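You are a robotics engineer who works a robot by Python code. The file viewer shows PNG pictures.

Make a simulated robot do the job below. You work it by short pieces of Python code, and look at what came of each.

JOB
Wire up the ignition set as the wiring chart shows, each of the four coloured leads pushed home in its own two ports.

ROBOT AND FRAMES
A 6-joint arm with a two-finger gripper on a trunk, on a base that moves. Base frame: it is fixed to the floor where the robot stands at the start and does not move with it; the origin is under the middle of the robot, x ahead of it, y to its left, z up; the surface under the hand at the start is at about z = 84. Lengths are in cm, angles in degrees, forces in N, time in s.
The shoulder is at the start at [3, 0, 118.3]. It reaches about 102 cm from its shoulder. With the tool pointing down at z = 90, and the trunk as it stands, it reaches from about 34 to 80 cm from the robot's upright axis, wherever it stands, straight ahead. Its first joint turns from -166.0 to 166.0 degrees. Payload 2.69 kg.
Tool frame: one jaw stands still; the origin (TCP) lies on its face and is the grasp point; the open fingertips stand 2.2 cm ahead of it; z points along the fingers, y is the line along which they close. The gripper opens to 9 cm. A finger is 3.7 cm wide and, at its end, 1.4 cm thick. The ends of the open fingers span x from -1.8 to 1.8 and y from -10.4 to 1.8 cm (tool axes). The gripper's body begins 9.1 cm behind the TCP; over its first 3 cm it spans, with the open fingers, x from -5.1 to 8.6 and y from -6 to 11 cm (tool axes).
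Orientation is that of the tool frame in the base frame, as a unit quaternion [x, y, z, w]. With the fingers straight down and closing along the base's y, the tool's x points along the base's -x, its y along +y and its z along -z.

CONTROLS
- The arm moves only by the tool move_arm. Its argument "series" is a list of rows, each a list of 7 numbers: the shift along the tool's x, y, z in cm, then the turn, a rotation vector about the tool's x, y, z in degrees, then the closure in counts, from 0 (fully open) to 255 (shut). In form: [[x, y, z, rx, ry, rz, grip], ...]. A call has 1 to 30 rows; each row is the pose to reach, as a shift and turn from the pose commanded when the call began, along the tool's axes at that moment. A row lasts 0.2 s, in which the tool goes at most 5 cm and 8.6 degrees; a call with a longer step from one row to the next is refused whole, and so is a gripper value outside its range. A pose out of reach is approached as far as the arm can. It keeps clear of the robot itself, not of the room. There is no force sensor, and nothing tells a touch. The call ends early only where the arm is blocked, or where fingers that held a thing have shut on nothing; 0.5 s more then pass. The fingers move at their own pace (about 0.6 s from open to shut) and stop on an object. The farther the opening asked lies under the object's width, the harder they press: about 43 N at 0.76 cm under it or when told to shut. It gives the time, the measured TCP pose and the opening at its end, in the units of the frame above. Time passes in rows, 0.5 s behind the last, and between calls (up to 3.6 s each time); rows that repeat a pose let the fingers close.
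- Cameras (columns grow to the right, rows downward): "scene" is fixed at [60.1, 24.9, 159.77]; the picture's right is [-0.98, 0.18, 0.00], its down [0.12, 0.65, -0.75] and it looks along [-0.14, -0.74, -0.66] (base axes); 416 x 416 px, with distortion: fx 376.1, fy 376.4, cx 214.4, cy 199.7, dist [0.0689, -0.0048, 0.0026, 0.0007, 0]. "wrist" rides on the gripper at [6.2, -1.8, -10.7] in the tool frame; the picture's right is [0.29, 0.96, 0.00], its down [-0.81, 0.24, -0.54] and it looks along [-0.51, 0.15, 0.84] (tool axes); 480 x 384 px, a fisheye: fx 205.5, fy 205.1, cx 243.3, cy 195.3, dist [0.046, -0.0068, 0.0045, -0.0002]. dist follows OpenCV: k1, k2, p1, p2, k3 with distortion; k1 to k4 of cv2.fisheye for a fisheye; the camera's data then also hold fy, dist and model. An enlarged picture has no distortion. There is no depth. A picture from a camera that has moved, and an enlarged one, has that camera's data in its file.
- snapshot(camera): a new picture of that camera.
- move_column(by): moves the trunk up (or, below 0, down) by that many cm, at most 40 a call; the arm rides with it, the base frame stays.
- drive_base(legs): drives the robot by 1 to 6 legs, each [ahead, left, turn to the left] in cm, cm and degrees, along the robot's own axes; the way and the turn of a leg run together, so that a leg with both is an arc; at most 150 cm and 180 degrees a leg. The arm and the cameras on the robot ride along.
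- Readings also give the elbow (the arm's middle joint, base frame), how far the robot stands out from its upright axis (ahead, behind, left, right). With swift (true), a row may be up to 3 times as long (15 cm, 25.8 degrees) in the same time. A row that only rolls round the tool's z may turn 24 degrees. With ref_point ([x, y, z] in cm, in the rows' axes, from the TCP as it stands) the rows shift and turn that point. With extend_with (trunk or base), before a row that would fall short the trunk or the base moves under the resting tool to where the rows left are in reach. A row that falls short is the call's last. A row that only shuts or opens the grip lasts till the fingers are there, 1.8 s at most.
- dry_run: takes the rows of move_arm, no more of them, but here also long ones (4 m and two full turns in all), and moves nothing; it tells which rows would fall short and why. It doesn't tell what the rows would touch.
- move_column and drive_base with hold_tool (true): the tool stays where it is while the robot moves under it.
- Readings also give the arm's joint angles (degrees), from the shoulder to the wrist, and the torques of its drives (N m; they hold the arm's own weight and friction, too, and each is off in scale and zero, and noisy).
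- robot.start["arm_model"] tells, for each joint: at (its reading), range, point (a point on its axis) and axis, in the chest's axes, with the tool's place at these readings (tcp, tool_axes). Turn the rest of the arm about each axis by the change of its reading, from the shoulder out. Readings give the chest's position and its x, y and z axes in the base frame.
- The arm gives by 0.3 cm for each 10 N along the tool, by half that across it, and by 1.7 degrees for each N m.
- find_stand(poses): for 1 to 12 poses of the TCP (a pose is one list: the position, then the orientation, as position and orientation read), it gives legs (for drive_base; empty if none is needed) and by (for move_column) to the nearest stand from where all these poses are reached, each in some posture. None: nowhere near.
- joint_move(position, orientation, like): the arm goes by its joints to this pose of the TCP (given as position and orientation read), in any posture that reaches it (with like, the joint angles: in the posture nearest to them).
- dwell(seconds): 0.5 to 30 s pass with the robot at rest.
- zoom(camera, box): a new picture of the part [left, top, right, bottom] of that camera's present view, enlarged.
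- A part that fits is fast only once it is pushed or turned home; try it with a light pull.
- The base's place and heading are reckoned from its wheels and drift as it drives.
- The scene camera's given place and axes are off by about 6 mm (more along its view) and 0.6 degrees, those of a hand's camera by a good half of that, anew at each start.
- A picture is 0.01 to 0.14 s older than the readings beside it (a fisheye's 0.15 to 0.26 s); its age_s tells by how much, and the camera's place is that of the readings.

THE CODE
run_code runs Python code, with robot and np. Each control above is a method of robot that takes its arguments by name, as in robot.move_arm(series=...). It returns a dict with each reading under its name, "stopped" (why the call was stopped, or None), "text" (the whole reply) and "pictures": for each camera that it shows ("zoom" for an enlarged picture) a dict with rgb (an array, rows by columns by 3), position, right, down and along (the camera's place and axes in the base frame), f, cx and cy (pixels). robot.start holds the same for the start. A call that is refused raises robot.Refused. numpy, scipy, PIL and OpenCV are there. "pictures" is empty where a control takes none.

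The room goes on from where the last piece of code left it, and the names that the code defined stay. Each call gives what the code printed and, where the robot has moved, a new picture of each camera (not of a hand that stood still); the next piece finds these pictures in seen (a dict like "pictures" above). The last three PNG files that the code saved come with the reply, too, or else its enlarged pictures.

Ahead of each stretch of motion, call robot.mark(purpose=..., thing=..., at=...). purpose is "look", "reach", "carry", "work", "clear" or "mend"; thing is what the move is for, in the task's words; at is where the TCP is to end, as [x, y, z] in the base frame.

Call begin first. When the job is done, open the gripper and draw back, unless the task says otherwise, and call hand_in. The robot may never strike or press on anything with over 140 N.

Request:
begin()

```text
The code runs in /workdir/runs/start0.
clock: 0.0
position: [32.32, -31.37, 118.09]
orientation: [0.0, 1.0, 0.002, -0.001]
opening: 9.03
joint angles: [47.1, 6.6, 0.0, 114.7, 0.0, 58.7, -47.1]
joint torques: [0.84, -13.61, 0.28, -11.61, 0.02, -0.08, 0.02]
elbow: [8.92, -6.34, 158.02]
trunk travel left (down, up): [-25.2, 28.8]
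robot x, y, heading: [0.01, -0.1, -0.0]
stands out: [38.7, 27.0, 27.0, 42.1]
chest position: [0.15, -0.11, 118.28]
chest axes: [[1.0, 0.0, -0.0016], [0.0, 1.0, 0.0013], [0.0016, -0.0013, 1.0]]
at 0 s; pictures: scene, wrist
```

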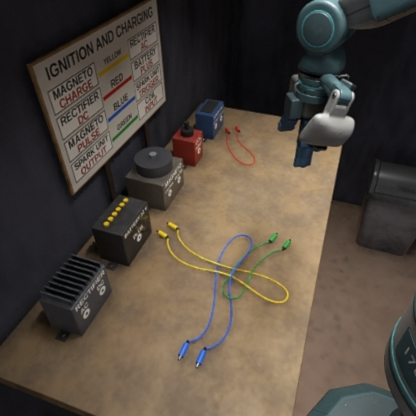

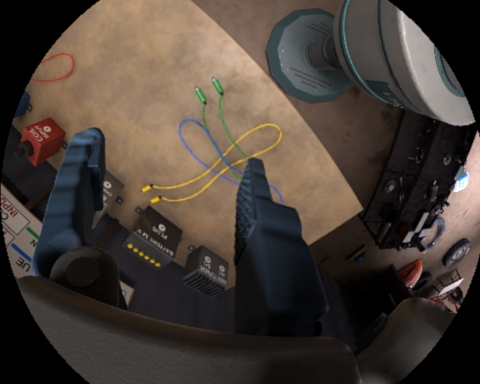

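```python
from PIL import Image
import cv2, json
print(robot.start.keys())
print(robot.start['text'])
print(robot.start['arm_model'])
for k,p in robot.start['pictures'].items():
    print(k,{a:b for a,b in p.items() if a!='rgb'})
def save(p,name,scale=1):
    im=Image.fromarray(np.asarray(p['rgb']).astype(np.uint8))
    if scale!=1: im=im.resize((int(im.width*scale),int(im.height*scale)),Image.LANCZOS)
    im.save(name)
z1=robot.zoom(camera='scene',box=[20,0,200,200])['pictures']['zoom']
print({a:b for a,b in z1.items() if a!='rgb'},z1['rgb'].shape)
z2=robot.zoom(camera='scene',box=[30,190,190,350])['pictures']['zoom']
z3=robot.zoom(camera='scene',box=[120,80,270,230])['pictures']['zoom']
```

```text
dict_keys(['stopped', 'text', 'clock', 'position', 'orientation', 'opening', 'joint angles', 'joint torques', 'elbow', 'trunk travel left (down, up)', 'robot x, y, heading', 'stands out', 'chest position', 'chest axes', 'pictures', 'arm_model'])
clock: 0.0
position: [32.32, -31.37, 118.09]
orientation: [0.0, 1.0, 0.002, -0.001]
opening: 9.03
joint angles: [47.1, 6.6, 0.0, 114.7, 0.0, 58.7, -47.1]
joint torques: [0.84, -13.61, 0.28, -11.61, 0.02, -0.08, 0.02]
elbow: [8.92, -6.34, 158.02]
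trunk travel left (down, up): [-25.2, 28.8]
robot x, y, heading: [0.01, -0.1, -0.0]
stands out: [38.7, 27.0, 27.0, 42.1]
chest position: [0.15, -0.11, 118.28]
chest axes: [[1.0, 0.0, -0.0016], [0.0, 1.0, 0.0013], [0.0016, -0.0013, 1.0]]
{'at': [47.12, 6.62, 0.0, 114.66, 0.01, 58.69, -47.12], 'range': [[-164.0, 164.0], [-84.0, 118.0], [0.0, 0.0], [2.0, 147.0], [-164.0, 164.0], [-115.0, 115.0], [-172.0, 172.0]], 'point': [[2.84, 0.13, -17.24], [2.81, 0.15, 0.07], [3.75, -0.86, 12.16], [8.61, -6.1, 39.92], [16.97, -15.11, 37.11], [31.8, -31.07, 23.93], [31.82, -31.08, 16.93]], 'axis': [[0.0016, -0.0013, -1.0], [0.7328, 0.6805, 0.0003], [0.0, 0.0, 0.0], [0.7328, 0.6805, 0.0003], [0.5824, -0.6269, -0.5175], [0.7328, 0.6804, 0.0004], [0.0021, -0.0017, -1.0]], 'slides': [False, False, False, False, False, False, False], 'tcp': [31.85, -31.11, 0.13], 'tool_axes': [[-1.0, 0.0, -0.0021], [0.0, 1.0, -0.0017], [0.0021, -0.0017, -1.0]]}
scene {'position': array([ 60.1 ,  24.9 , 159.77]), 'right': array([-0.9828,  0.1847,  0.    ]), 'down': array([ 0.1219,  0.6488, -0.7511]), 'along': array([-0.1387, -0.7382, -0.6602]), 'f': 376.1, 'cx': 214.4, 'cy': 199.7, 'fy': 376.4, 'dist': array([ 0.0689, -0.0048,  0.0026,  0.0007,  0.    ]), 'model': 'radial', 'age_s': 0.101}
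wrist {'position': array([ 26.06, -33.26, 128.83]), 'right': array([-0.2894,  0.9572,  0.0018]), 'down': array([0.809 , 0.2435, 0.5351]), 'along': array([ 0.5118,  0.1563, -0.8448]), 'f': 205.5, 'cx': 243.3, 'cy': 195.3, 'fy': 205.1, 'dist': array([ 0.046 , -0.0068,  0.0045, -0.0002]), 'model': 'fisheye', 'age_s': 0.203}
{'position': array([ 60.1 ,  24.9 , 159.77]), 'right': array([-0.9828,  0.1847,  0.    ]), 'down': array([ 0.1219,  0.6488, -0.7511]), 'along': array([-0.1387, -0.7382, -0.6602]), 'f': 794.1, 'cx': 424.8, 'cy': 415.2, 'age_s': 0.101} (416, 416, 3)
at 0 s; pictures: 002_zoom.png, 003_zoom.png, 004_zoom.png
```

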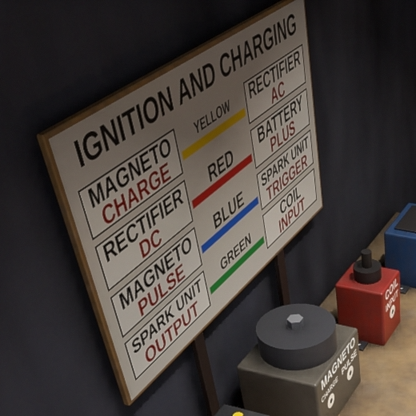

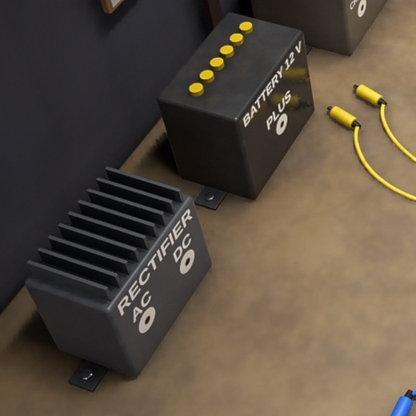

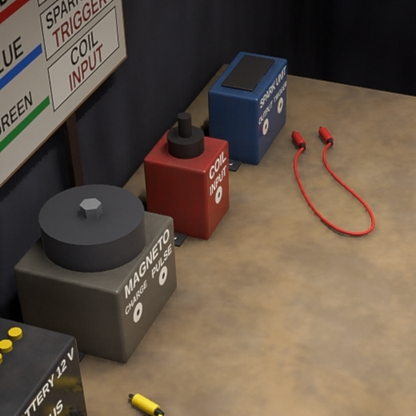

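```python
def Z(cam,box):
    return robot.zoom(camera=cam,box=[float(b) for b in box])['pictures']['zoom']
def ray(p,u,v):
    m=p.get('model',None)
    fx=p['f'];fy=p.get('fy',fx)
    K=np.array([[fx,0,p['cx']],[0,fy,p['cy']],[0,0,1.]])
    if m=='fisheye':
        x,y=cv2.fisheye.undistortPoints(np.array([[[u,v]]],float),K,np.array(p['dist'],float).reshape(4,1))[0,0]
    elif m=='radial':
        x,y=cv2.undistortPoints(np.array([[[u,v]]],float),K,np.array(p['dist'],float))[0,0]
    else:
        x=(u-p['cx'])/fx;y=(v-p['cy'])/fy
    d=x*np.array(p['right'])+y*np.array(p['down'])+np.array(p['along'])
    return np.array(p['position'],float),d/np.linalg.norm(d)
def onz(p,u,v,z):
    o,d=ray(p,u,v);return o+d*(z-o[2])/d[2]
def proj(p,X):
    X=np.atleast_2d(np.array(X,float))-np.array(p['position'])
    c=np.stack([X@p['right'],X@p['down'],X@p['along']],1)
    m=p.get('model',None);fx=p['f'];fy=p.get('fy',fx)
    K=np.array([[fx,0,p['cx']],[0,fy,p['cy']],[0,0,1.]])
    if m=='fisheye':
        return cv2.fisheye.projectPoints(c.reshape(-1,1,3),np.zeros(3),np.zeros(3),K,np.array(p['dist'],float))[0].reshape(-1,2)
    if m=='radial':
        return cv2.projectPoints(c,np.zeros(3),np.zeros(3),K,np.array(p['dist'],float))[0].reshape(-1,2)
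    return np.stack([c[:,0]/c[:,2]*fx+p['cx'],c[:,1]/c[:,2]*fy+p['cy']],1)
S0=robot.start['pictures']['scene'];W0=robot.start['pictures']['wrist']
for n,(u,v) in dict(y1=(162,235),y2=(173,226),b1=(183,351),b2=(201,358),g1=(273,238),g2=(287,244),r1=(227,131),r2=(238,129),rect=(80,335),bat=(128,266),mag=(163,210),coil=(195,166),spark=(213,139),e1=(295,415),e2=(342,150),c=(0,380)).items():
    print(n,onz(S0,u,v,84.3).round(1))
zA=Z('scene',[150,205,300,385-30])
zB=Z('scene',[165,325,225,385])
zC=Z('scene',[145,205,205,265])
```

```text
y1 [ 61.1 -47.8  84.3]
y2 [ 57.8 -50.6  84.3]
b1 [ 59.4 -14.2  84.3]
b2 [ 55.9 -12.1  84.3]
g1 [ 31.5 -41.1  84.3]
g2 [ 28.5 -38.3  84.3]
r1 [ 32.1 -97.7  84.3]
r2 [ 27.7 -98.4  84.3]
rect [ 80.4 -22.   84.3]
bat [ 70.3 -38.7  84.3]
mag [ 60.  -57.8  84.3]
coil [ 47.5 -77.7  84.3]
spark [ 38.4 -93.2  84.3]
e1 [40.8  1.2 84.3]
e2 [ -5.1 -77.4  84.3]
c [ 94.5 -15.6  84.3]
at 0 s; pictures: 005_zoom.png, 006_zoom.png, 007_zoom.png
```

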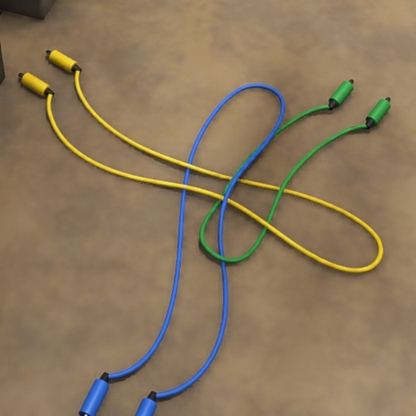

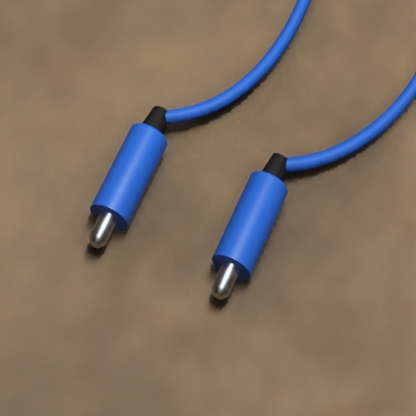

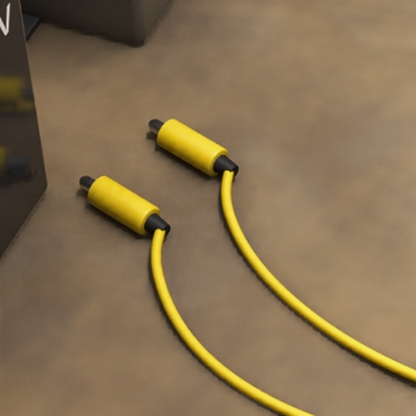

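```python
zD=Z('scene',[205,245,265,305])
zE=Z('scene',[250,215,310,275])
zF=Z('scene',[210,115,270,175])
```

```text
at 0 s; pictures: 008_zoom.png, 009_zoom.png, 010_zoom.png
```

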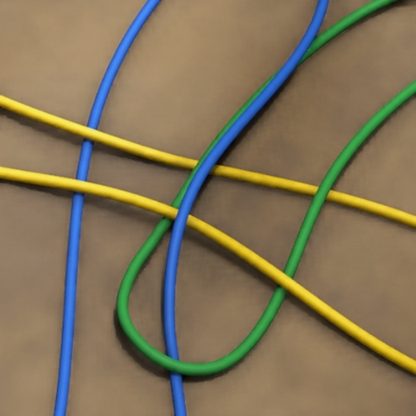

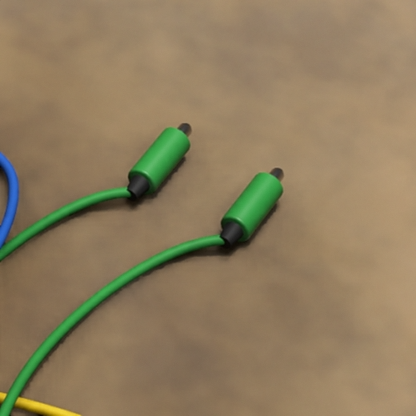

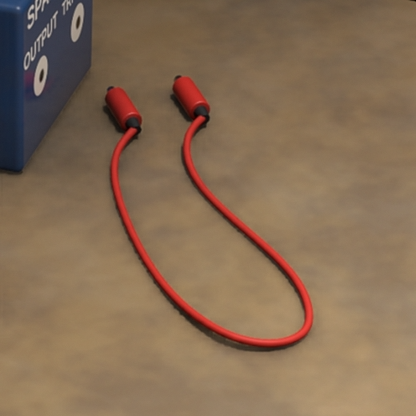

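```python
zG=Z('scene',[265,70,365,170])
save(zG,'g.png',2)
save(W0,'w.png',2)
# mosaic of zooms -> top view in bench axes
tiles=[]
for l in range(0,360,60):
    for t in range(90,416-60,55):
        tiles.append(Z('scene',[l,t,l+70,min(t+70,416)]))
print(len(tiles))
ang=np.radians(-30.3)
Nn=np.array([np.cos(ang),np.sin(ang),0]);Uu=np.array([-np.sin(ang),np.cos(ang),0])
def topview(tiles,z=84.3,n0=25,n1=100,u0=-90,u1=45,s=10):
    uu,nn=np.meshgrid(np.arange(u1,u0,-1/s),np.arange(n1,n0,-1/s))
    X=nn[...,None]*Nn+uu[...,None]*Uu+np.array([0,0,z])
    out=np.zeros(X.shape,np.float32);w=np.zeros(X.shape[:2],np.float32)
    for p in tiles:
        q=proj(p,X.reshape(-1,3)).reshape(X.shape[0],X.shape[1],2).astype(np.float32)
        H,Wd=p['rgb'].shape[:2]
        m=np.minimum(np.minimum(q[...,0],Wd-1-q[...,0]),np.minimum(q[...,1],H-1-q[...,1]))
        im=cv2.remap(np.asarray(p['rgb']).astype(np.uint8),q[...,0],q[...,1],cv2.INTER_LINEAR)
        k=m>w; out[k]=im[k]; w[k]=m[k]
    out=out.astype(np.uint8).copy()
    for u in range(int(np.ceil(u0/10))*10,int(u1)+1,10):
        x=int((u1-u)*s);cv2.line(out,(x,0),(x,8),(255,255,255),1);cv2.putText(out,str(u),(x+2,20),0,0.45,(255,255,255),1)
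        for n in range(int(np.ceil(n0/10))*10,int(n1)+1,10):
            cv2.circle(out,(x,int((n1-n)*s)),1,(255,255,255),-1)
    for n in range(int(np.ceil(n0/10))*10,int(n1)+1,10):
        y=int((n1-n)*s);cv2.putText(out,str(n),(2,y+4),0,0.45,(255,255,255),1)
    return out
Image.fromarray(topview(tiles)).save('top.png')
```

```text
30
at 0 s; pictures: g.png, w.png, top.png
```

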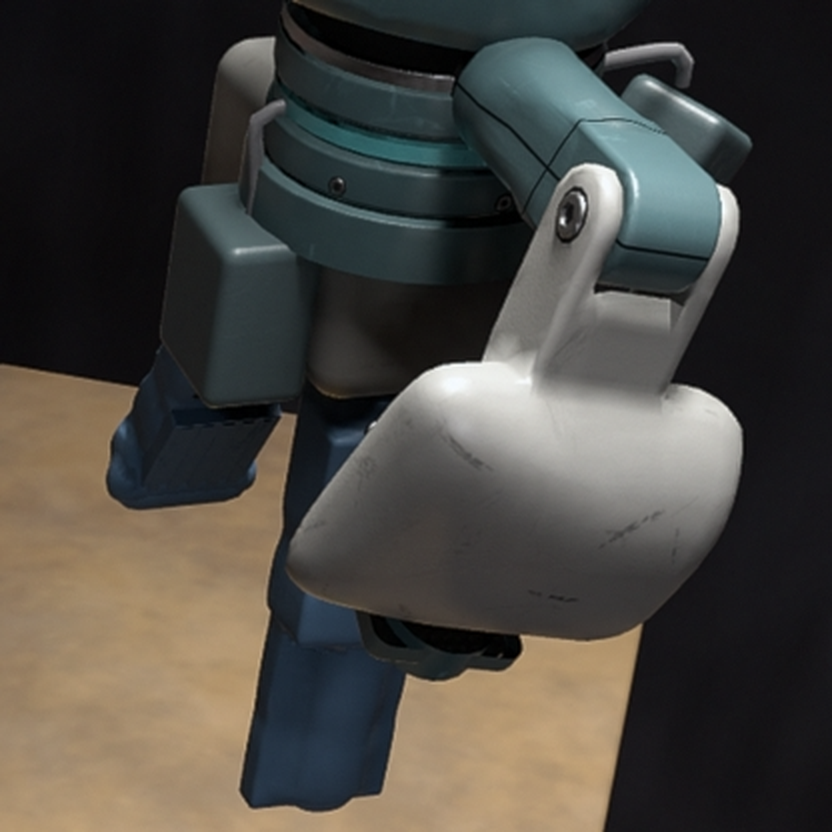

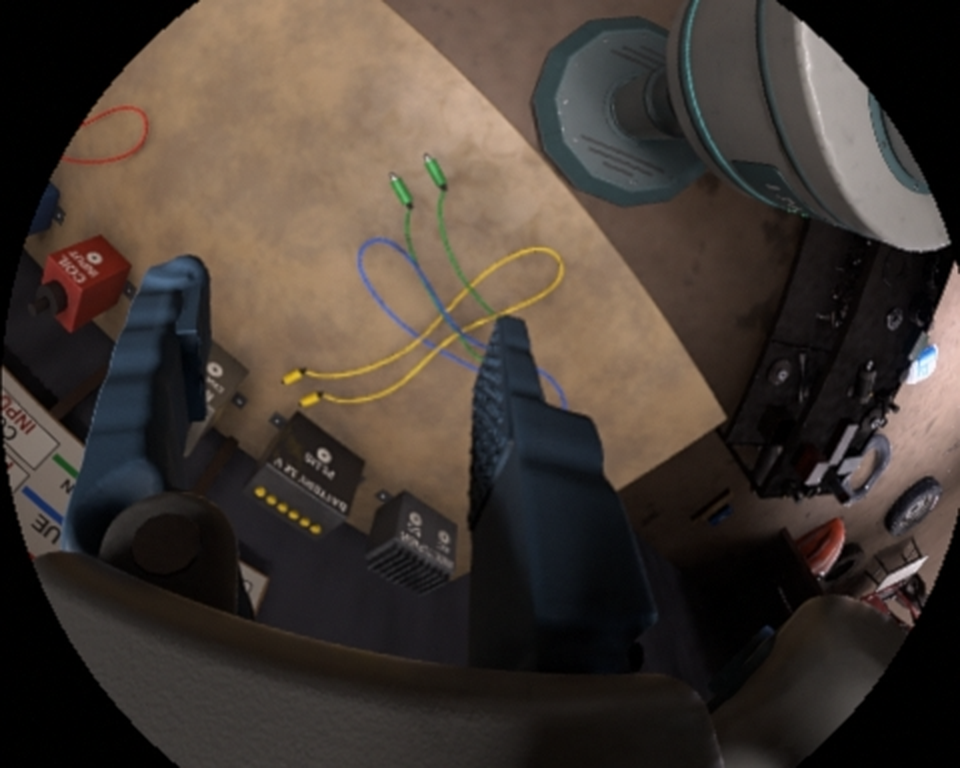

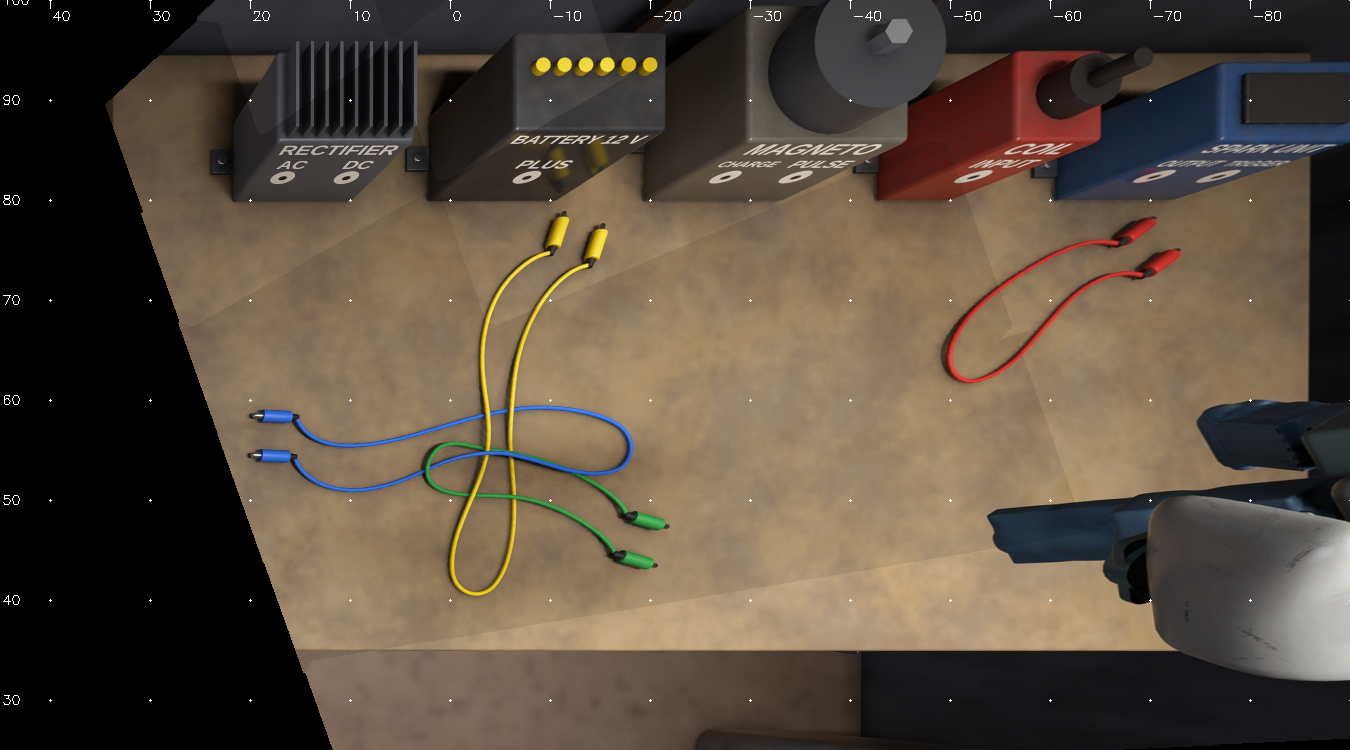

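```python
def B(n,u,z): return n*Nn+u*Uu+np.array([0,0,z])
def toB(X): X=np.array(X); return np.stack([X@Nn,X@Uu,X[...,2]],-1)
def ZP(cam,p,X,half):
    u,v=proj(p,X)[0]
    H,Wd=p['rgb'].shape[:2]
    u=np.clip(u,half,Wd-half);v=np.clip(v,half,H-half)
    return Z(cam,[round(u-half),round(v-half),round(u-half)+2*half,round(v-half)+2*half])
def mont(ps,name,scale=1,cols=None):
    ims=[np.asarray(p['rgb'] if isinstance(p,dict) else p).astype(np.uint8) for p in ps]
    ims=[cv2.resize(i,None,fx=scale,fy=scale,interpolation=cv2.INTER_CUBIC) for i in ims]
    cols=cols or len(ims);H=max(i.shape[0] for i in ims);Wd=max(i.shape[1] for i in ims)
    rows=(len(ims)+cols-1)//cols
    out=np.zeros((rows*H,cols*Wd,3),np.uint8)
    for k,i in enumerate(ims): out[k//cols*H:k//cols*H+i.shape[0],k%cols*Wd:k%cols*Wd+i.shape[1]]=i
    Image.fromarray(out).save(name)
a=ZP('scene',S0,B(55,-4,84.5),18);b=ZP('wrist',W0,B(55,-8,84.5),30)
print({k:v for k,v in b.items() if k!='rgb'},b['rgb'].shape)
mont([a,b],'a.png',2)
c=Z('wrist',[20,110,160,310]);d=Z('wrist',[200,140,340,340])
print(c['rgb'].shape)
mont([c,d],'b.png',2)
e=Z('wrist',[240,0,400,160]);f=Z('scene',[290,290,416,416])
mont([e,f],'c.png',1.5)
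```

```text
{'position': array([ 26.06, -33.26, 128.83]), 'right': array([-0.2894,  0.9572,  0.0018]), 'down': array([0.809 , 0.2435, 0.5351]), 'along': array([ 0.5118,  0.1563, -0.8448]), 'f': 1520.6, 'cx': 462.9, 'cy': 578.7, 'age_s': 0.203} (480, 480, 3)
(480, 480, 3)
at 0 s; pictures: a.png, b.png, c.png
```

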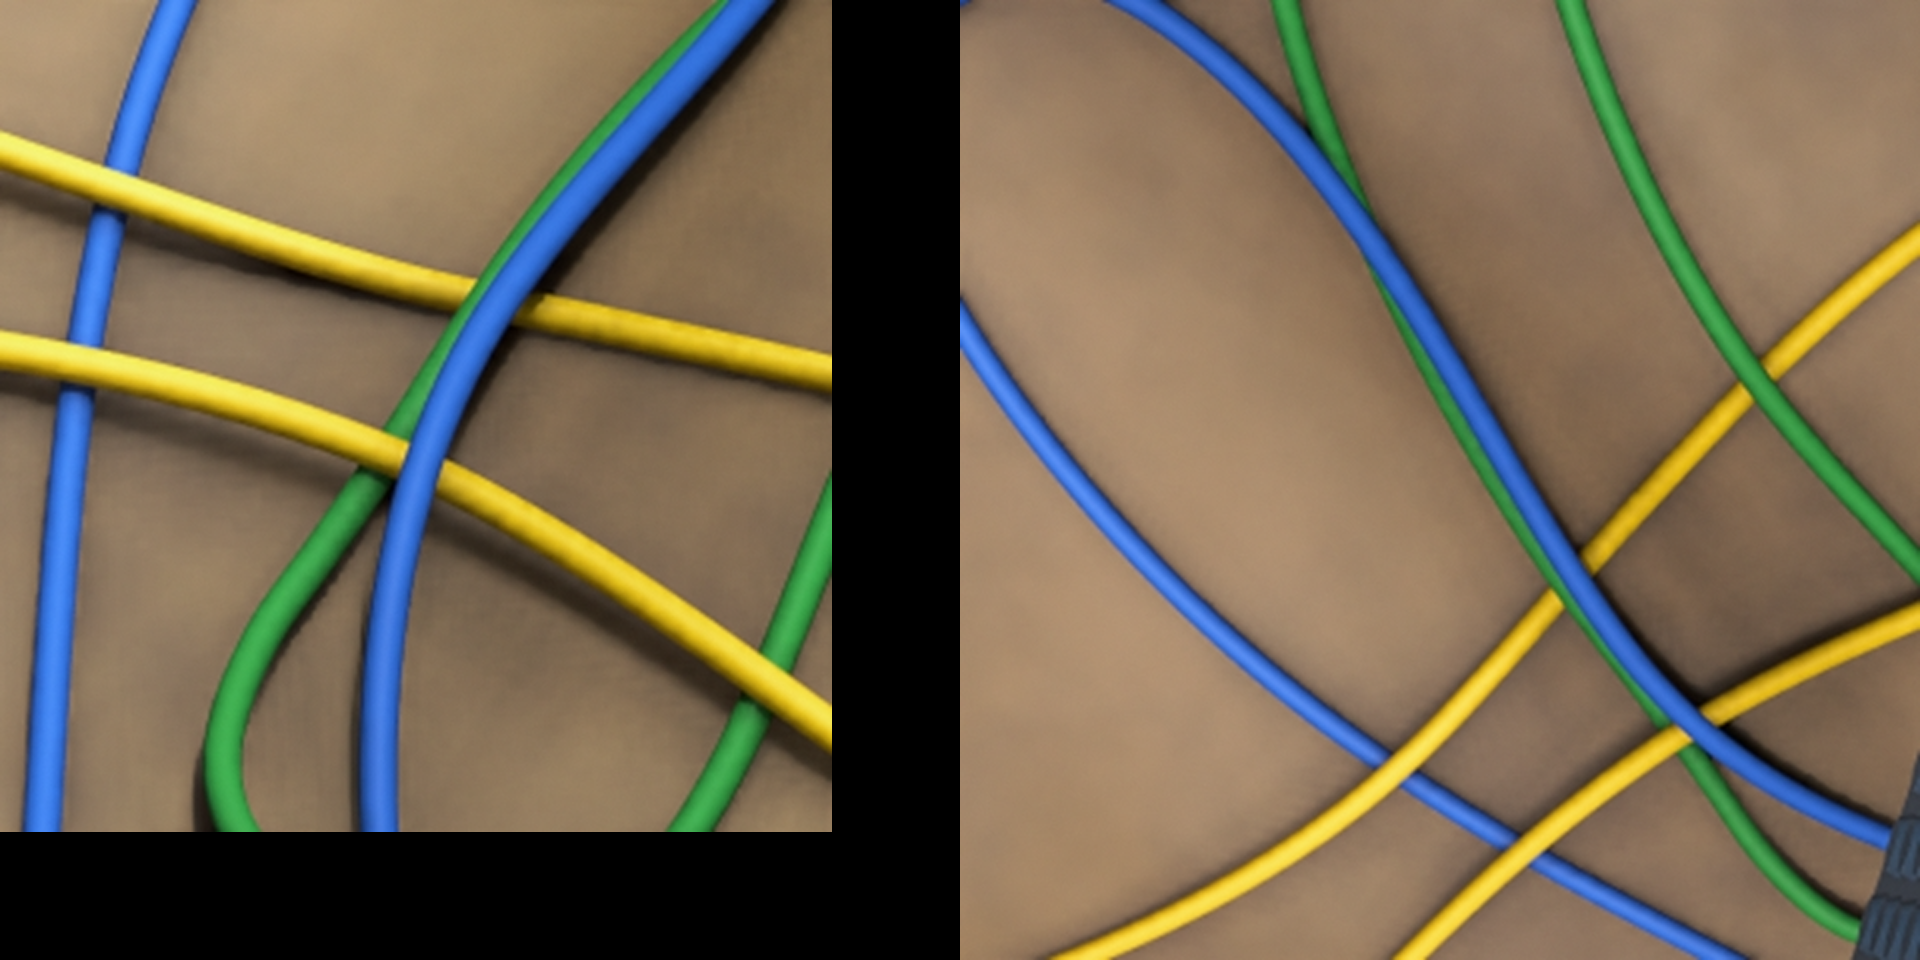

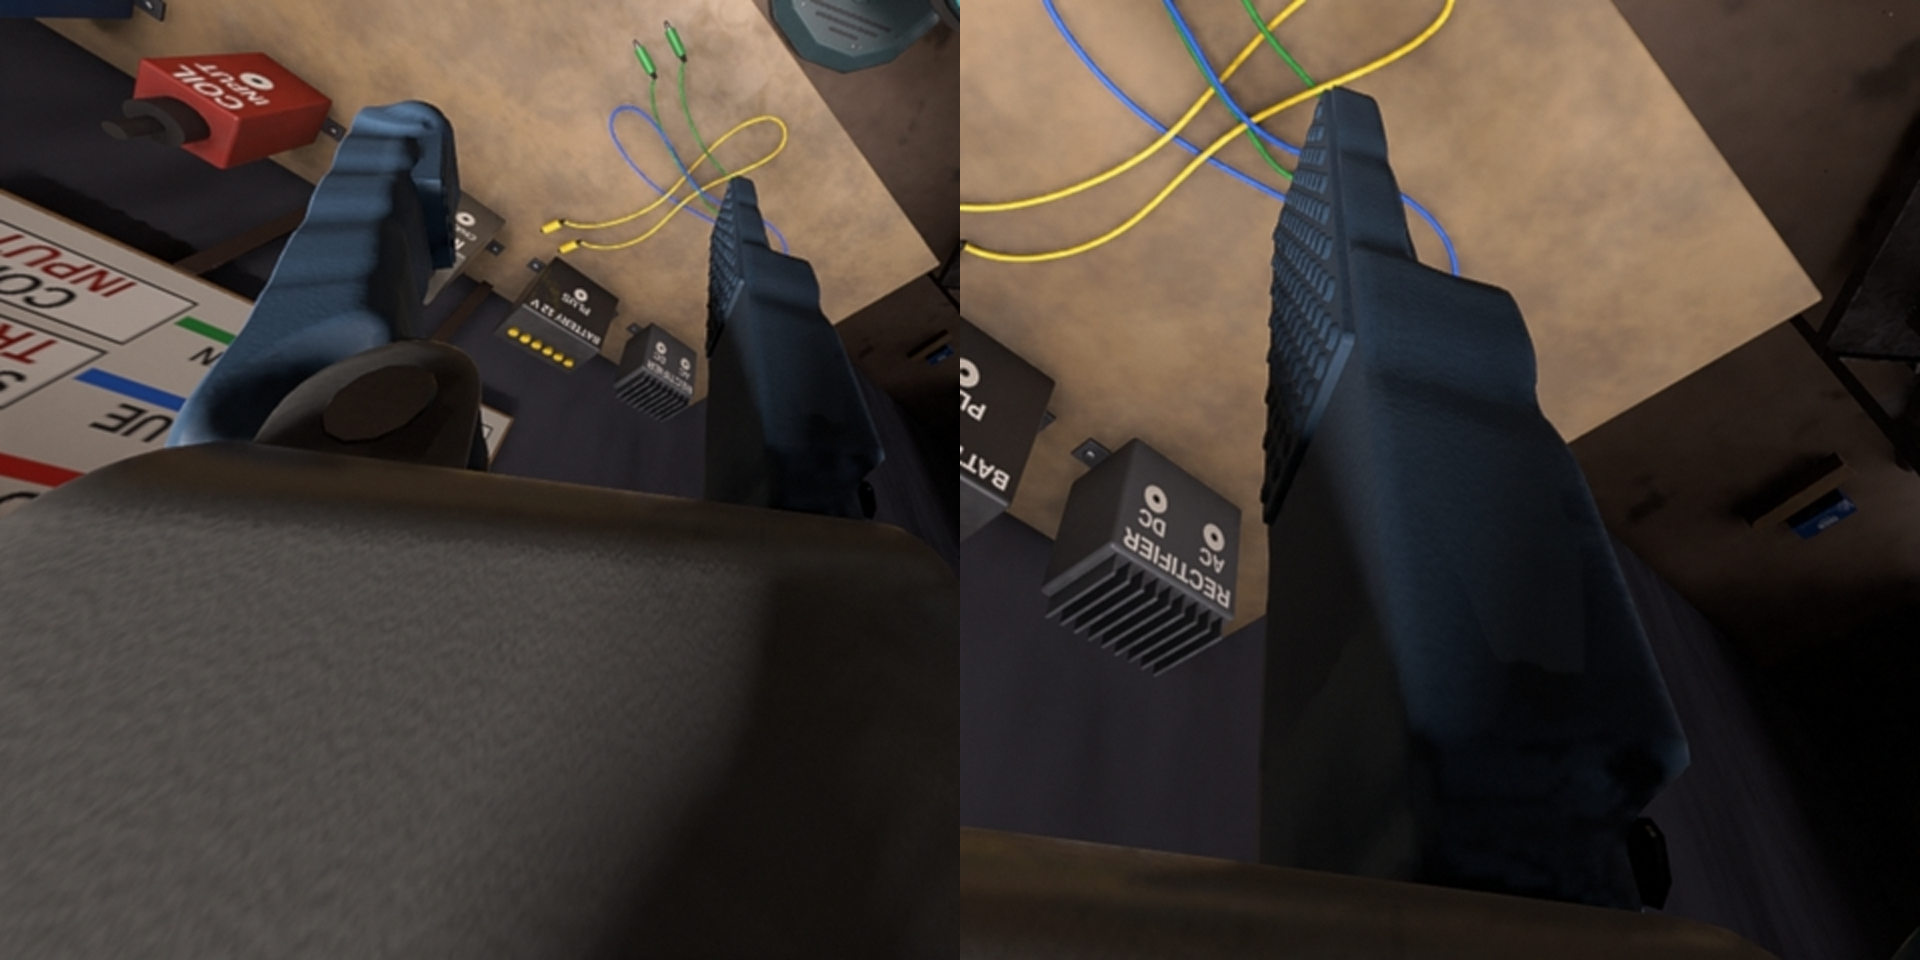

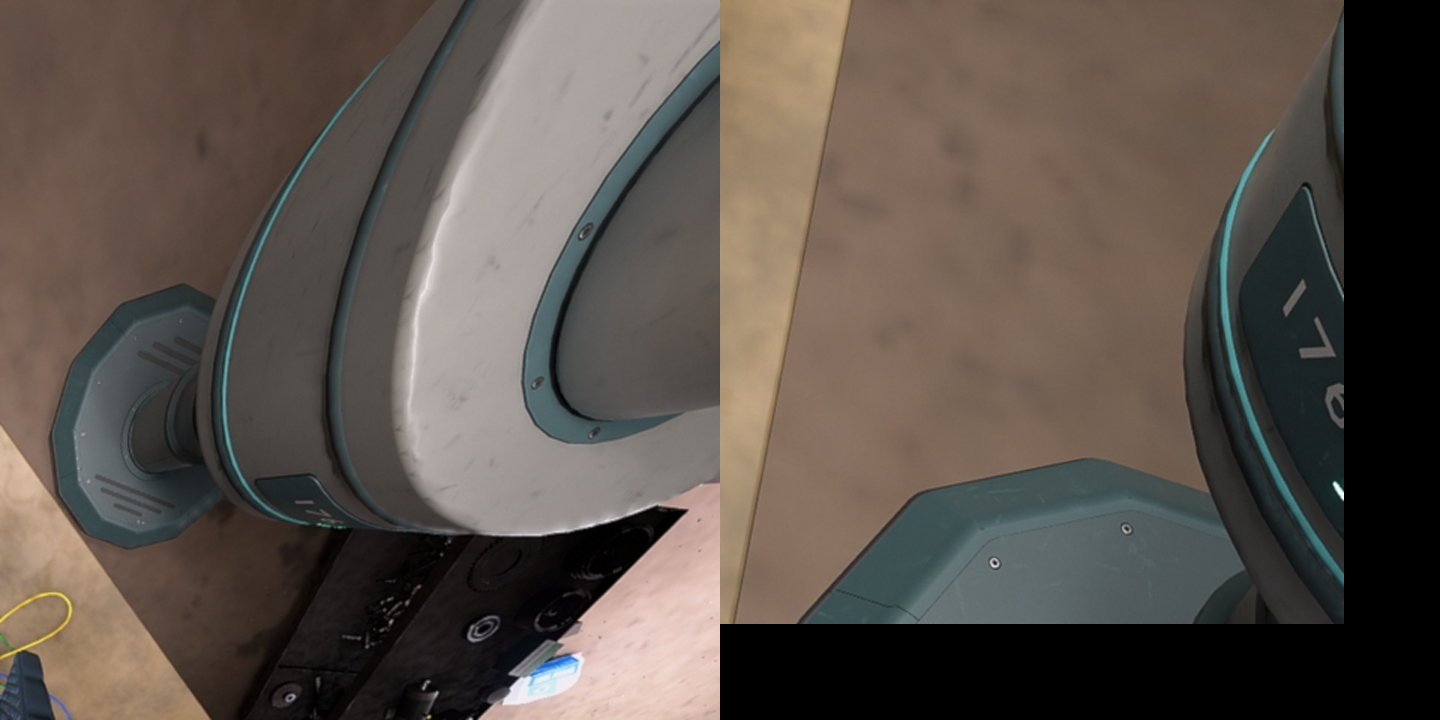

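```python
from scipy.spatial.transform import Rotation as Rot, Slerp
from scipy.optimize import least_squares
def onplane(p,u,v,P0,nrm):
    o,d=ray(p,u,v);return o+d*((np.array(P0)-o)@nrm)/(d@nrm)
tv={'AC':(282,177),'DC':(346,178),'PLUS':(527,177),'CHARGE':(725,177),'PULSE':(795,177),'INPUT':(973,177),'OUTPUT':(1154,176),'TRIGGER':(1218,176)}
port0={}
for k,(x,y) in tv.items():
    X=B(100-y/10,45-x/10,84.3);u,v=proj(S0,X)[0]
    port0[k]=onplane(S0,u,v,B(80,0,0),Nn);print(k,toB(port0[k]).round(2))
print('bin',toB(onz(S0,358,243,0)),toB(onz(S0,415,255,0)))
def rect(p,C,e1,e2,half,s):
    a=np.arange(-half,half+1e-9,1/s)
    aa,bb=np.meshgrid(a,a)
    X=C+aa[...,None]*e1+bb[...,None]*e2
    q=proj(p,X.reshape(-1,3)).reshape(len(a),len(a),2).astype(np.float32)
    return cv2.remap(np.asarray(p['rgb']).astype(np.uint8),q[...,0],q[...,1],cv2.INTER_CUBIC),a
Zz=np.array([0,0,1.])
zs={k:ZP('scene',S0,port0[k],24) for k in port0}
zw={k:ZP('wrist',W0,port0[k],24) for k in ['AC','DC','PLUS','CHARGE','INPUT']}
mont([rect(zs[k],port0[k],-Uu,-Zz,2.5,50)[0] for k in zs]+[rect(zw[k],port0[k],-Uu,-Zz,2.5,50)[0] for k in zw],'a.png',1,4)
```

```text
AC [80.   18.67 88.34]
DC [80.   12.53 88.18]
PLUS [80.   -4.51 88.34]
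CHARGE [ 80.   -23.25  88.34]
PULSE [ 80.   -29.87  88.34]
INPUT [ 80.   -46.72  88.34]
OUTPUT [ 80.   -63.57  88.51]
TRIGGER [ 80.   -69.62  88.51]
bin [  11.93458782 -111.91588942    0.        ] [ -17.01883458 -113.4199516     0.        ]
at 0 s; pictures: a.png
```

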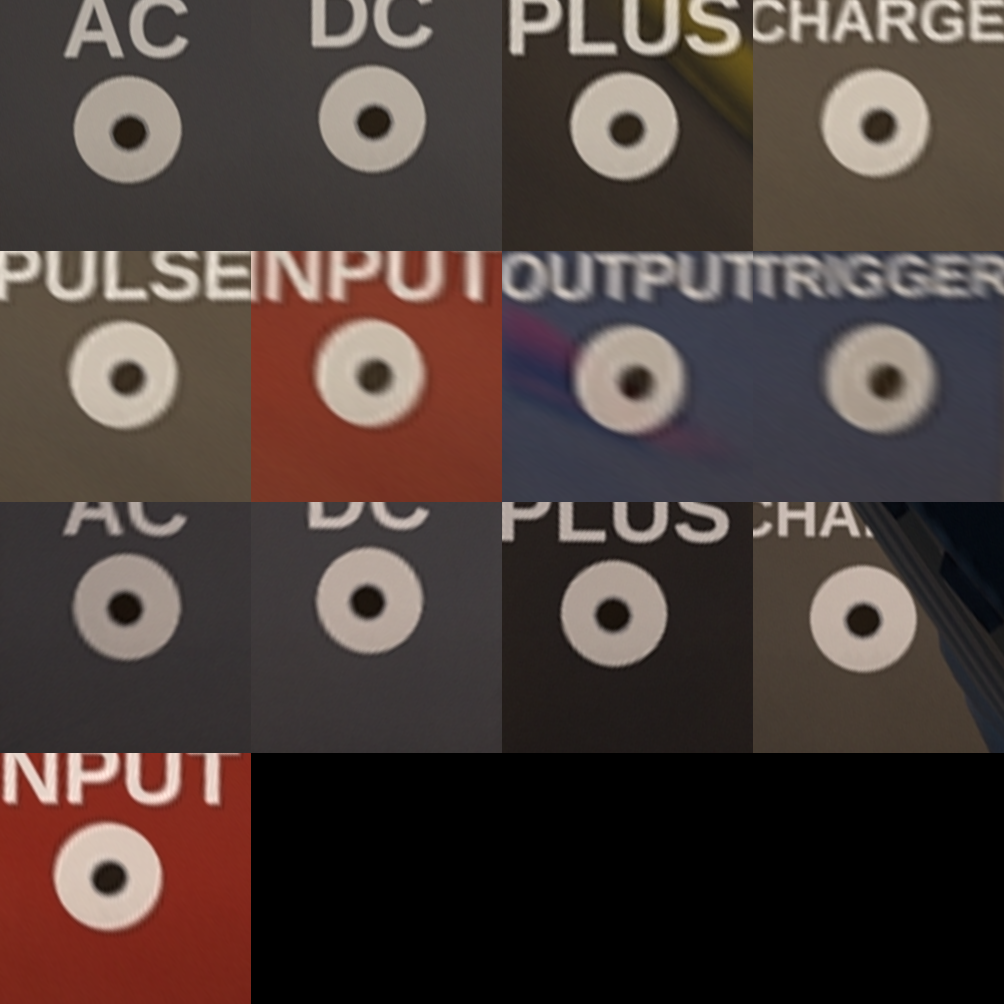

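```python
from scipy import ndimage as ndi
def port_px(p,C,half=2.0,show=None):
    im,a=rect(p,C,-Uu,-Zz,half,50)
    g=im.astype(float).mean(2)
    yy,xx=np.mgrid[-55:56,-55:56];r=np.hypot(xx,yy)/50
    T=np.where(r<0.3,-1/(r<0.3).sum(),0)+np.where((r>0.45)&(r<0.9),1/((r>0.45)&(r<0.9)).sum(),0)
    sc=cv2.filter2D(g,-1,T);j,i=np.unravel_index(sc.argmax(),sc.shape)
    Y,X=np.mgrid[:g.shape[0],:g.shape[1]]
    for _ in range(4):
        r=np.hypot(X-i,Y-j)/50
        hi=np.median(g[(r>0.55)&(r<0.85)]);lo=np.median(g[r<0.15])
        w=np.clip(((hi-g)/(hi-lo)-0.3)/0.4,0,1)*(r<0.6)
        i=(w*X).sum()/w.sum();j=(w*Y).sum()/w.sum()
    P=C-(i/50-half)*Uu-(j/50-half)*Zz
    return proj(p,P)[0],P,2*np.sqrt(w.sum()/np.pi)/50
def tri(rays):
    A=np.zeros((3,3));b=np.zeros(3)
    for o,d in rays:
        M=np.eye(3)-np.outer(d,d);A+=M;b+=M@o
    X=np.linalg.solve(A,b)
    return X,[round(float(np.linalg.norm(np.cross(X-o,d))),3) for o,d in rays]
OBS=[]
def meta(p): return {k:v for k,v in p.items() if k!='rgb'}
for k in zs:
    q,P,dia=port_px(zs[k],port0[k]);OBS.append(dict(cam='scene',p=meta(zs[k]),q=q,name=k,stand=0));s=f'{k} {toB(P).round(2)} {dia:.2f}'
    if k in zw:
        q2,P2,dia2=port_px(zw[k],port0[k]);OBS.append(dict(cam='wrist',p=meta(zw[k]),q=q2,name=k,stand=0))
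        X,e=tri([ray(zs[k],*q),ray(zw[k],*q2)]);s+=f' | {toB(P2).round(2)} {dia2:.2f} | {toB(X).round(2)} {e}'
    print(s)
plug0={'Ya':(77.0,-10.6,-15),'Yb':(75.4,-14.3,-15),'Ba':(58.4,17.3,90),'Bb':(54.4,17.5,90),'Ga':(47.9,-19.6,-102),'Gb':(43.9,-18.4,-102),'Ra':(76.9,-68.2,-52),'Rb':(73.7,-70.7,-52)}
ps={k:ZP('scene',S0,B(v[0],v[1],84.75),20) for k,v in plug0.items()}
pw={k:ZP('wrist',W0,B(plug0[k][0],plug0[k][1],84.75),20) for k in ['Ya','Yb','Ga','Gb']}
mont(list(ps.values())+list(pw.values()),'a.png',0.8,4)
```

```text
AC [80.   18.59 88.19] 0.69 | [80.   18.68 88.72] 0.68 | [79.9  18.73 88.63] [0.14, 0.14]
DC [80.   12.57 88.24] 0.69 | [80.   12.7  88.68] 0.69 | [79.9  12.72 88.63] [0.114, 0.114]
PLUS [80.   -4.5  88.26] 0.69 | [80.   -4.22 88.58] 0.69 | [79.84 -4.23 88.66] [0.065, 0.065]
CHARGE [ 80.   -23.26  88.32] 0.68 | [ 80.   -22.94  88.48] 0.68 | [ 79.81 -22.9   88.66] [0.005, 0.005]
PULSE [ 80.   -29.91  88.3 ] 0.69
INPUT [ 80.   -46.68  88.34] 0.68 | [ 80.   -46.39  88.34] 0.68 | [ 79.8  -46.23  88.61] [0.048, 0.048]
OUTPUT [ 80.   -63.75  88.37] 0.67
TRIGGER [ 80.   -69.77  88.39] 0.67
at 0 s; pictures: a.png
```

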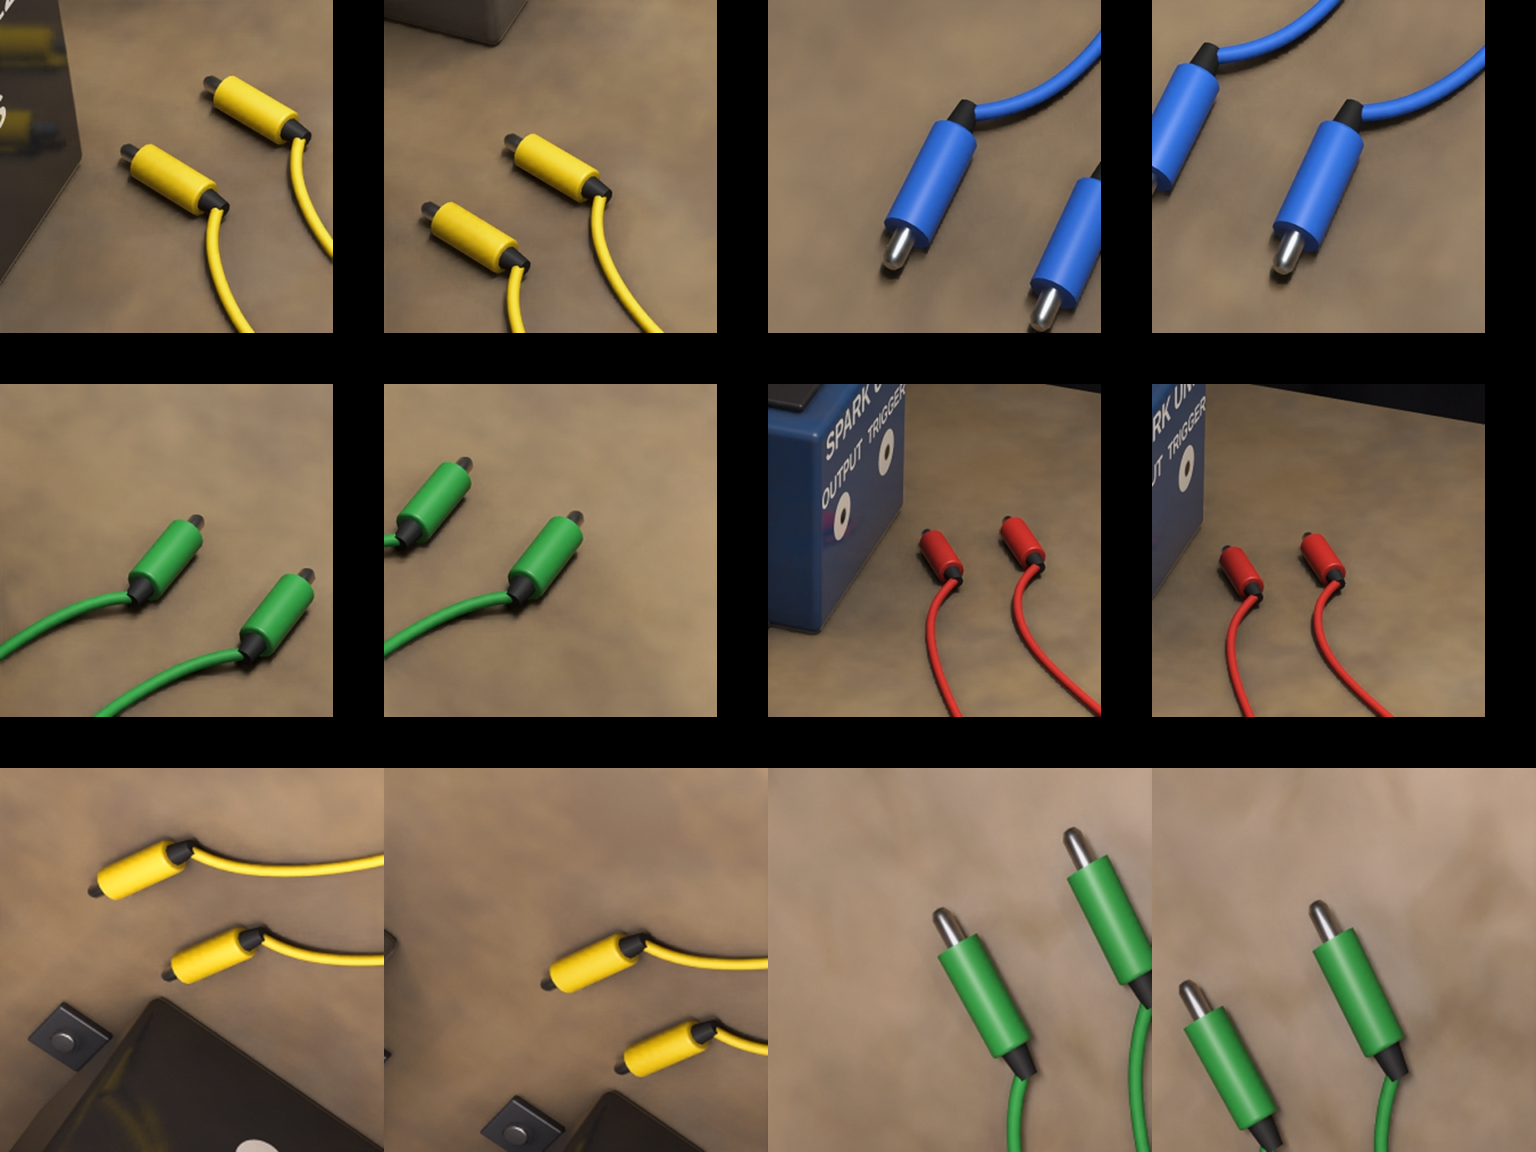

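```python
def colmask(rgb,c):
    h=cv2.cvtColor(np.asarray(rgb).astype(np.uint8),cv2.COLOR_RGB2HSV).astype(int);H,S_,V=h[...,0],h[...,1],h[...,2]
    if c=='Y': return (H>=19)&(H<=34)&(S_>140)&(V>60)
    if c=='G': return (H>=42)&(H<=85)&(S_>55)&(V>25)
    if c=='B': return (H>=106)&(H<=125)&(S_>85)&(V>60)
    if c=='R': return ((H<=6)|(H>=172))&(S_>140)&(V>45)
def axis_of(yaw,pitch=0):
    y=np.radians(yaw);p=np.radians(pitch)
    return (np.cos(y)*Nn+np.sin(y)*Uu)*np.cos(p)+Zz*np.sin(p)
def cyl_pts(C,a,L,R,n=48):
    e1=np.cross(a,Zz if abs(a[2])<0.95 else Nn);e1/=np.linalg.norm(e1);e2=np.cross(a,e1)
    t=np.linspace(0,2*np.pi,n,endpoint=False)[:,None];c=R*(np.cos(t)*e1+np.sin(t)*e2)
    return np.vstack([C+a*L/2+c,C-a*L/2+c])
from scipy.spatial import ConvexHull
def sdist(q,pts):
    E=ConvexHull(q).equations
    return (pts@E[:,:2].T+E[:,2]).max(1)
def plug_contour(p,c,C):
    q=proj(p,C)[0];sc=p['f']/((C-p['position'])@p['along'])
    m=ndi.binary_fill_holes(colmask(p['rgb'],c)).astype(np.uint8)
    k=int(sc*0.62)|1
    o=cv2.morphologyEx(m,cv2.MORPH_OPEN,cv2.getStructuringElement(cv2.MORPH_ELLIPSE,(k,k)))
    n,lab,st,cen=cv2.connectedComponentsWithStats(o)
    i=1+np.argmin(np.linalg.norm(cen[1:]-q,axis=1))
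    k2=int(sc*0.3)|1
    mm=cv2.dilate((lab==i).astype(np.uint8),np.ones((k2,k2),np.uint8))&m
    cs=cv2.findContours(mm,cv2.RETR_EXTERNAL,cv2.CHAIN_APPROX_NONE)[0]
    return max(cs,key=len)[:,0,:].astype(float),sc
def fit_plug(pp,c,n,u,yaw,z=84.75,L=3.0,R=0.65,free=(),pitch=0):
    base=dict(n=n,u=u,yaw=yaw,z=z,L=L,R=R,pitch=pitch);keys=['n','u','yaw']+list(free)
    cs=[plug_contour(p,c,B(n,u,z)) for p in pp]
    def f(x):
        d=dict(base);d.update(zip(keys,x))
        P=cyl_pts(B(d['n'],d['u'],d['z']),axis_of(d['yaw'],d['pitch']),d['L'],d['R'])
        return np.concatenate([(sdist(proj(p,P),pts)+0.5)/sc for p,(pts,sc) in zip(pp,cs)])
    r=least_squares(f,[base[k] for k in keys],loss='soft_l1',f_scale=0.1,x_scale=[20 if k in('yaw','pitch') else 1 for k in keys])
    r=least_squares(f,r.x,loss='cauchy',f_scale=0.02,x_scale=[20 if k in('yaw','pitch') else 1 for k in keys])
    base.update(zip(keys,r.x));base['res']=np.median(abs(r.fun))
    return {k:round(float(v),3) for k,v in base.items()}
for k,v in plug0.items():
    a=fit_plug([ps[k]],k[0],*v,free=('L','R'));print(k,a)
    if k in pw:
        b=fit_plug([pw[k]],k[0],*v,free=('L','R'));print('  w',b)
        qa=proj(ps[k],B(a['n'],a['u'],a['z']))[0];qb=proj(pw[k],B(b['n'],b['u'],b['z']))[0]
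        X,e=tri([ray(ps[k],*qa),ray(pw[k],*qb)]);print('   tri',toB(X).round(2),e)
```

```text
Ya {'n': 76.543, 'u': -10.333, 'yaw': -18.13, 'z': 84.75, 'L': 2.594, 'R': 0.635, 'pitch': 0.0, 'res': 0.007}
  w {'n': 76.719, 'u': -10.306, 'yaw': -18.181, 'z': 84.75, 'L': 2.536, 'R': 0.631, 'pitch': 0.0, 'res': 0.009}
   tri [ 76.56 -10.3   84.85] [0.063, 0.063]
Yb {'n': 75.325, 'u': -14.166, 'yaw': -17.946, 'z': 84.75, 'L': 2.605, 'R': 0.629, 'pitch': 0.0, 'res': 0.007}
  w {'n': 75.469, 'u': -14.127, 'yaw': -18.109, 'z': 84.75, 'L': 2.542, 'R': 0.633, 'pitch': 0.0, 'res': 0.009}
   tri [ 75.33 -14.11  84.85] [0.049, 0.049]
Ba {'n': 58.283, 'u': 17.526, 'yaw': 87.237, 'z': 84.75, 'L': 2.544, 'R': 0.608, 'pitch': 0.0, 'res': 0.008}
Bb {'n': 54.344, 'u': 17.748, 'yaw': 87.129, 'z': 84.75, 'L': 2.597, 'R': 0.608, 'pitch': 0.0, 'res': 0.007}
Ga {'n': 47.873, 'u': -19.279, 'yaw': -106.122, 'z': 84.75, 'L': 2.458, 'R': 0.61, 'pitch': 0.0, 'res': 0.009}
  w {'n': 47.749, 'u': -19.849, 'yaw': -106.673, 'z': 84.75, 'L': 4.631, 'R': 0.607, 'pitch': 0.0, 'res': 0.006}
   tri [ 47.92 -19.92  84.06] [0.036, 0.036]
Gb {'n': 43.975, 'u': -18.132, 'yaw': -106.135, 'z': 84.75, 'L': 2.424, 'R': 0.614, 'pitch': 0.0, 'res': 0.009}
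  w {'n': 44.135, 'u': -17.832, 'yaw': -106.716, 'z': 84.75, 'L': 2.82, 'R': 0.606, 'pitch': 0.0, 'res': 0.005}
   tri [ 44.03 -17.81  85.1 ] [0.07, 0.07]
Ra {'n': 76.774, 'u': -67.952, 'yaw': -53.602, 'z': 84.75, 'L': 2.191, 'R': 0.612, 'pitch': 0.0, 'res': 0.014}
Rb {'n': 73.622, 'u': -70.329, 'yaw': -53.472, 'z': 84.75, 'L': 2.241, 'R': 0.619, 'pitch': 0.0, 'res': 0.014}
at 0 s; pictures: none, as the robot has not moved
```

```python
LAST=robot.start
def Rtool(yaw=0,tilt=0,roll=0):
    a=axis_of(yaw);y=np.cross(Zz,a)
    R=Rot.from_matrix(np.stack([-a,y,-Zz],1))
    R=Rot.from_rotvec(-np.radians(tilt)*y)*R      # fingers lean ahead
    return Rot.from_rotvec(np.radians(roll)*a)*R
def pose(r=None):
    r=r or LAST
    return np.array(r['position'],float),Rot.from_quat(r['orientation'])
def G(o): return float(np.clip(255*(1-o/9.03),0,255))
GRIP=0.
def make_rows(wps,vmax=4.0,wmax=7.5,blend=4.0,ramp=2.5,minrows=1,start=None):
    P0,R0=start or pose()
    Ps=[P0]+[np.array(w[0],float) for w in wps];Rs=[R0]+[w[1] for w in wps];Gs=[GRIP]+[w[2] for w in wps]
    d=[max(np.linalg.norm(Ps[i+1]-Ps[i])/vmax,np.degrees((Rs[i].inv()*Rs[i+1]).magnitude())/wmax,1e-3) for i in range(len(wps))]
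    s=np.r_[0,np.cumsum(d)];sl=Slerp(s,Rot.concatenate(Rs));Pa=np.array(Ps)
    lin=lambda t:np.array([np.interp(t,s,Pa[:,k]) for k in range(3)])
    def at(t):
        for i in range(1,len(s)-1):
            b=min(blend/vmax,d[i-1]/2,d[i]/2)
            if b>0 and abs(t-s[i])<b:
                w=(t-s[i]+b)/(2*b);return (1-w)**2*lin(s[i]-b)+2*w*(1-w)*Pa[i]+w*w*lin(s[i]+b)
        return lin(t)
    n=minrows
    while True:
        k=np.arange(n)+0.75;v=np.minimum(1,np.minimum(k,k[::-1])/ramp)
        if v.sum()>=s[-1]: break
        n+=1
    ts=np.minimum(np.cumsum(v)/v.sum()*s[-1],s[-1])
    return [[*map(float,R0.inv().apply(at(t)-P0)),*map(float,np.degrees((R0.inv()*sl(t)).as_rotvec())),float(round(np.interp(t,s,Gs)))] for t in ts]
def report(r):
    P,R=pose(r);print('t',r['clock'],'TCP(n,u,z)',toB(P).round(2),'open',r['opening'],'stopped',r['stopped'],'\n  j',r['joint angles'],'tq',r['joint torques'],'trunk',r['trunk travel left (down, up)'])
def run_rows(rows,**kw):
    global LAST,GRIP
    r=robot.move_arm(series=rows,**kw);LAST=r;GRIP=rows[-1][6];report(r);return r
def go(wps,**kw):
    rows=make_rows(wps,**kw);assert len(rows)<=30,len(rows)
    r=run_rows(rows);P,R=pose(r)
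    print('  rows',len(rows),'err',toB(P-wps[-1][0]).round(2),toB(np.degrees((R*wps[-1][1].inv()).as_rotvec())).round(2));return r
def mark(p,t,at): robot.mark(purpose=p,thing=t,at=[round(float(x),1) for x in at])
# blue loop centre line
pl=ZP('wrist',W0,B(57,-15,84.4),22)
m=colmask(pl['rgb'],'B');dt=cv2.distanceTransform(m.astype(np.uint8),cv2.DIST_L2,5)
ys,xs=np.nonzero(dt>0.7*dt.max());Q=toB(np.array([onz(pl,x,y,84.4) for x,y in zip(xs,ys)]))
sel=np.hypot(Q[:,0]-58.1,Q[:,1]+15.3)<1.6
c=Q[sel].mean(0);vt=np.linalg.svd(Q[sel]-c,full_matrices=False)[2][0];vt*=np.sign(vt[1]);yawL=np.degrees(np.arctan2(vt[1],vt[0]))
print(c,yawL,'cable dia',2*dt.max()/pl['f']*((B(*c)-pl['position'])@pl['along']))
RL=Rtool(yawL);print(Rtool(0,10).apply([0,0,1])@Nn)
CL=B(*c);TL=CL+RL.apply([0,0.7,0]);TL[2]=84.2+2.2
assert 45<yawL<80
mark('reach','loop of the blue lead',TL)
r=go([(TL+Zz*5,RL,G(2.8))])
```

```text
[ 58.14133747 -15.47704549  84.4       ] 66.64670914847052 cable dia 0.4961173793444236
0.17364817766693033
t 3.5 TCP(n,u,z) [ 57.23 -15.33  91.64] open 2.73 stopped None 
  j [47.4, 45.7, 0.0, 98.8, -0.4, 35.1, -83.5] tq [1.06, -23.96, 0.37, -8.93, 0.1, -0.05, -0.01] trunk [-25.2, 28.8]
  rows 10 err [-0.27 -0.13  0.24] [-0.31 -0.18  0.27]
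at 3 s; pictures: scene, wrist, 073_zoom.png
```

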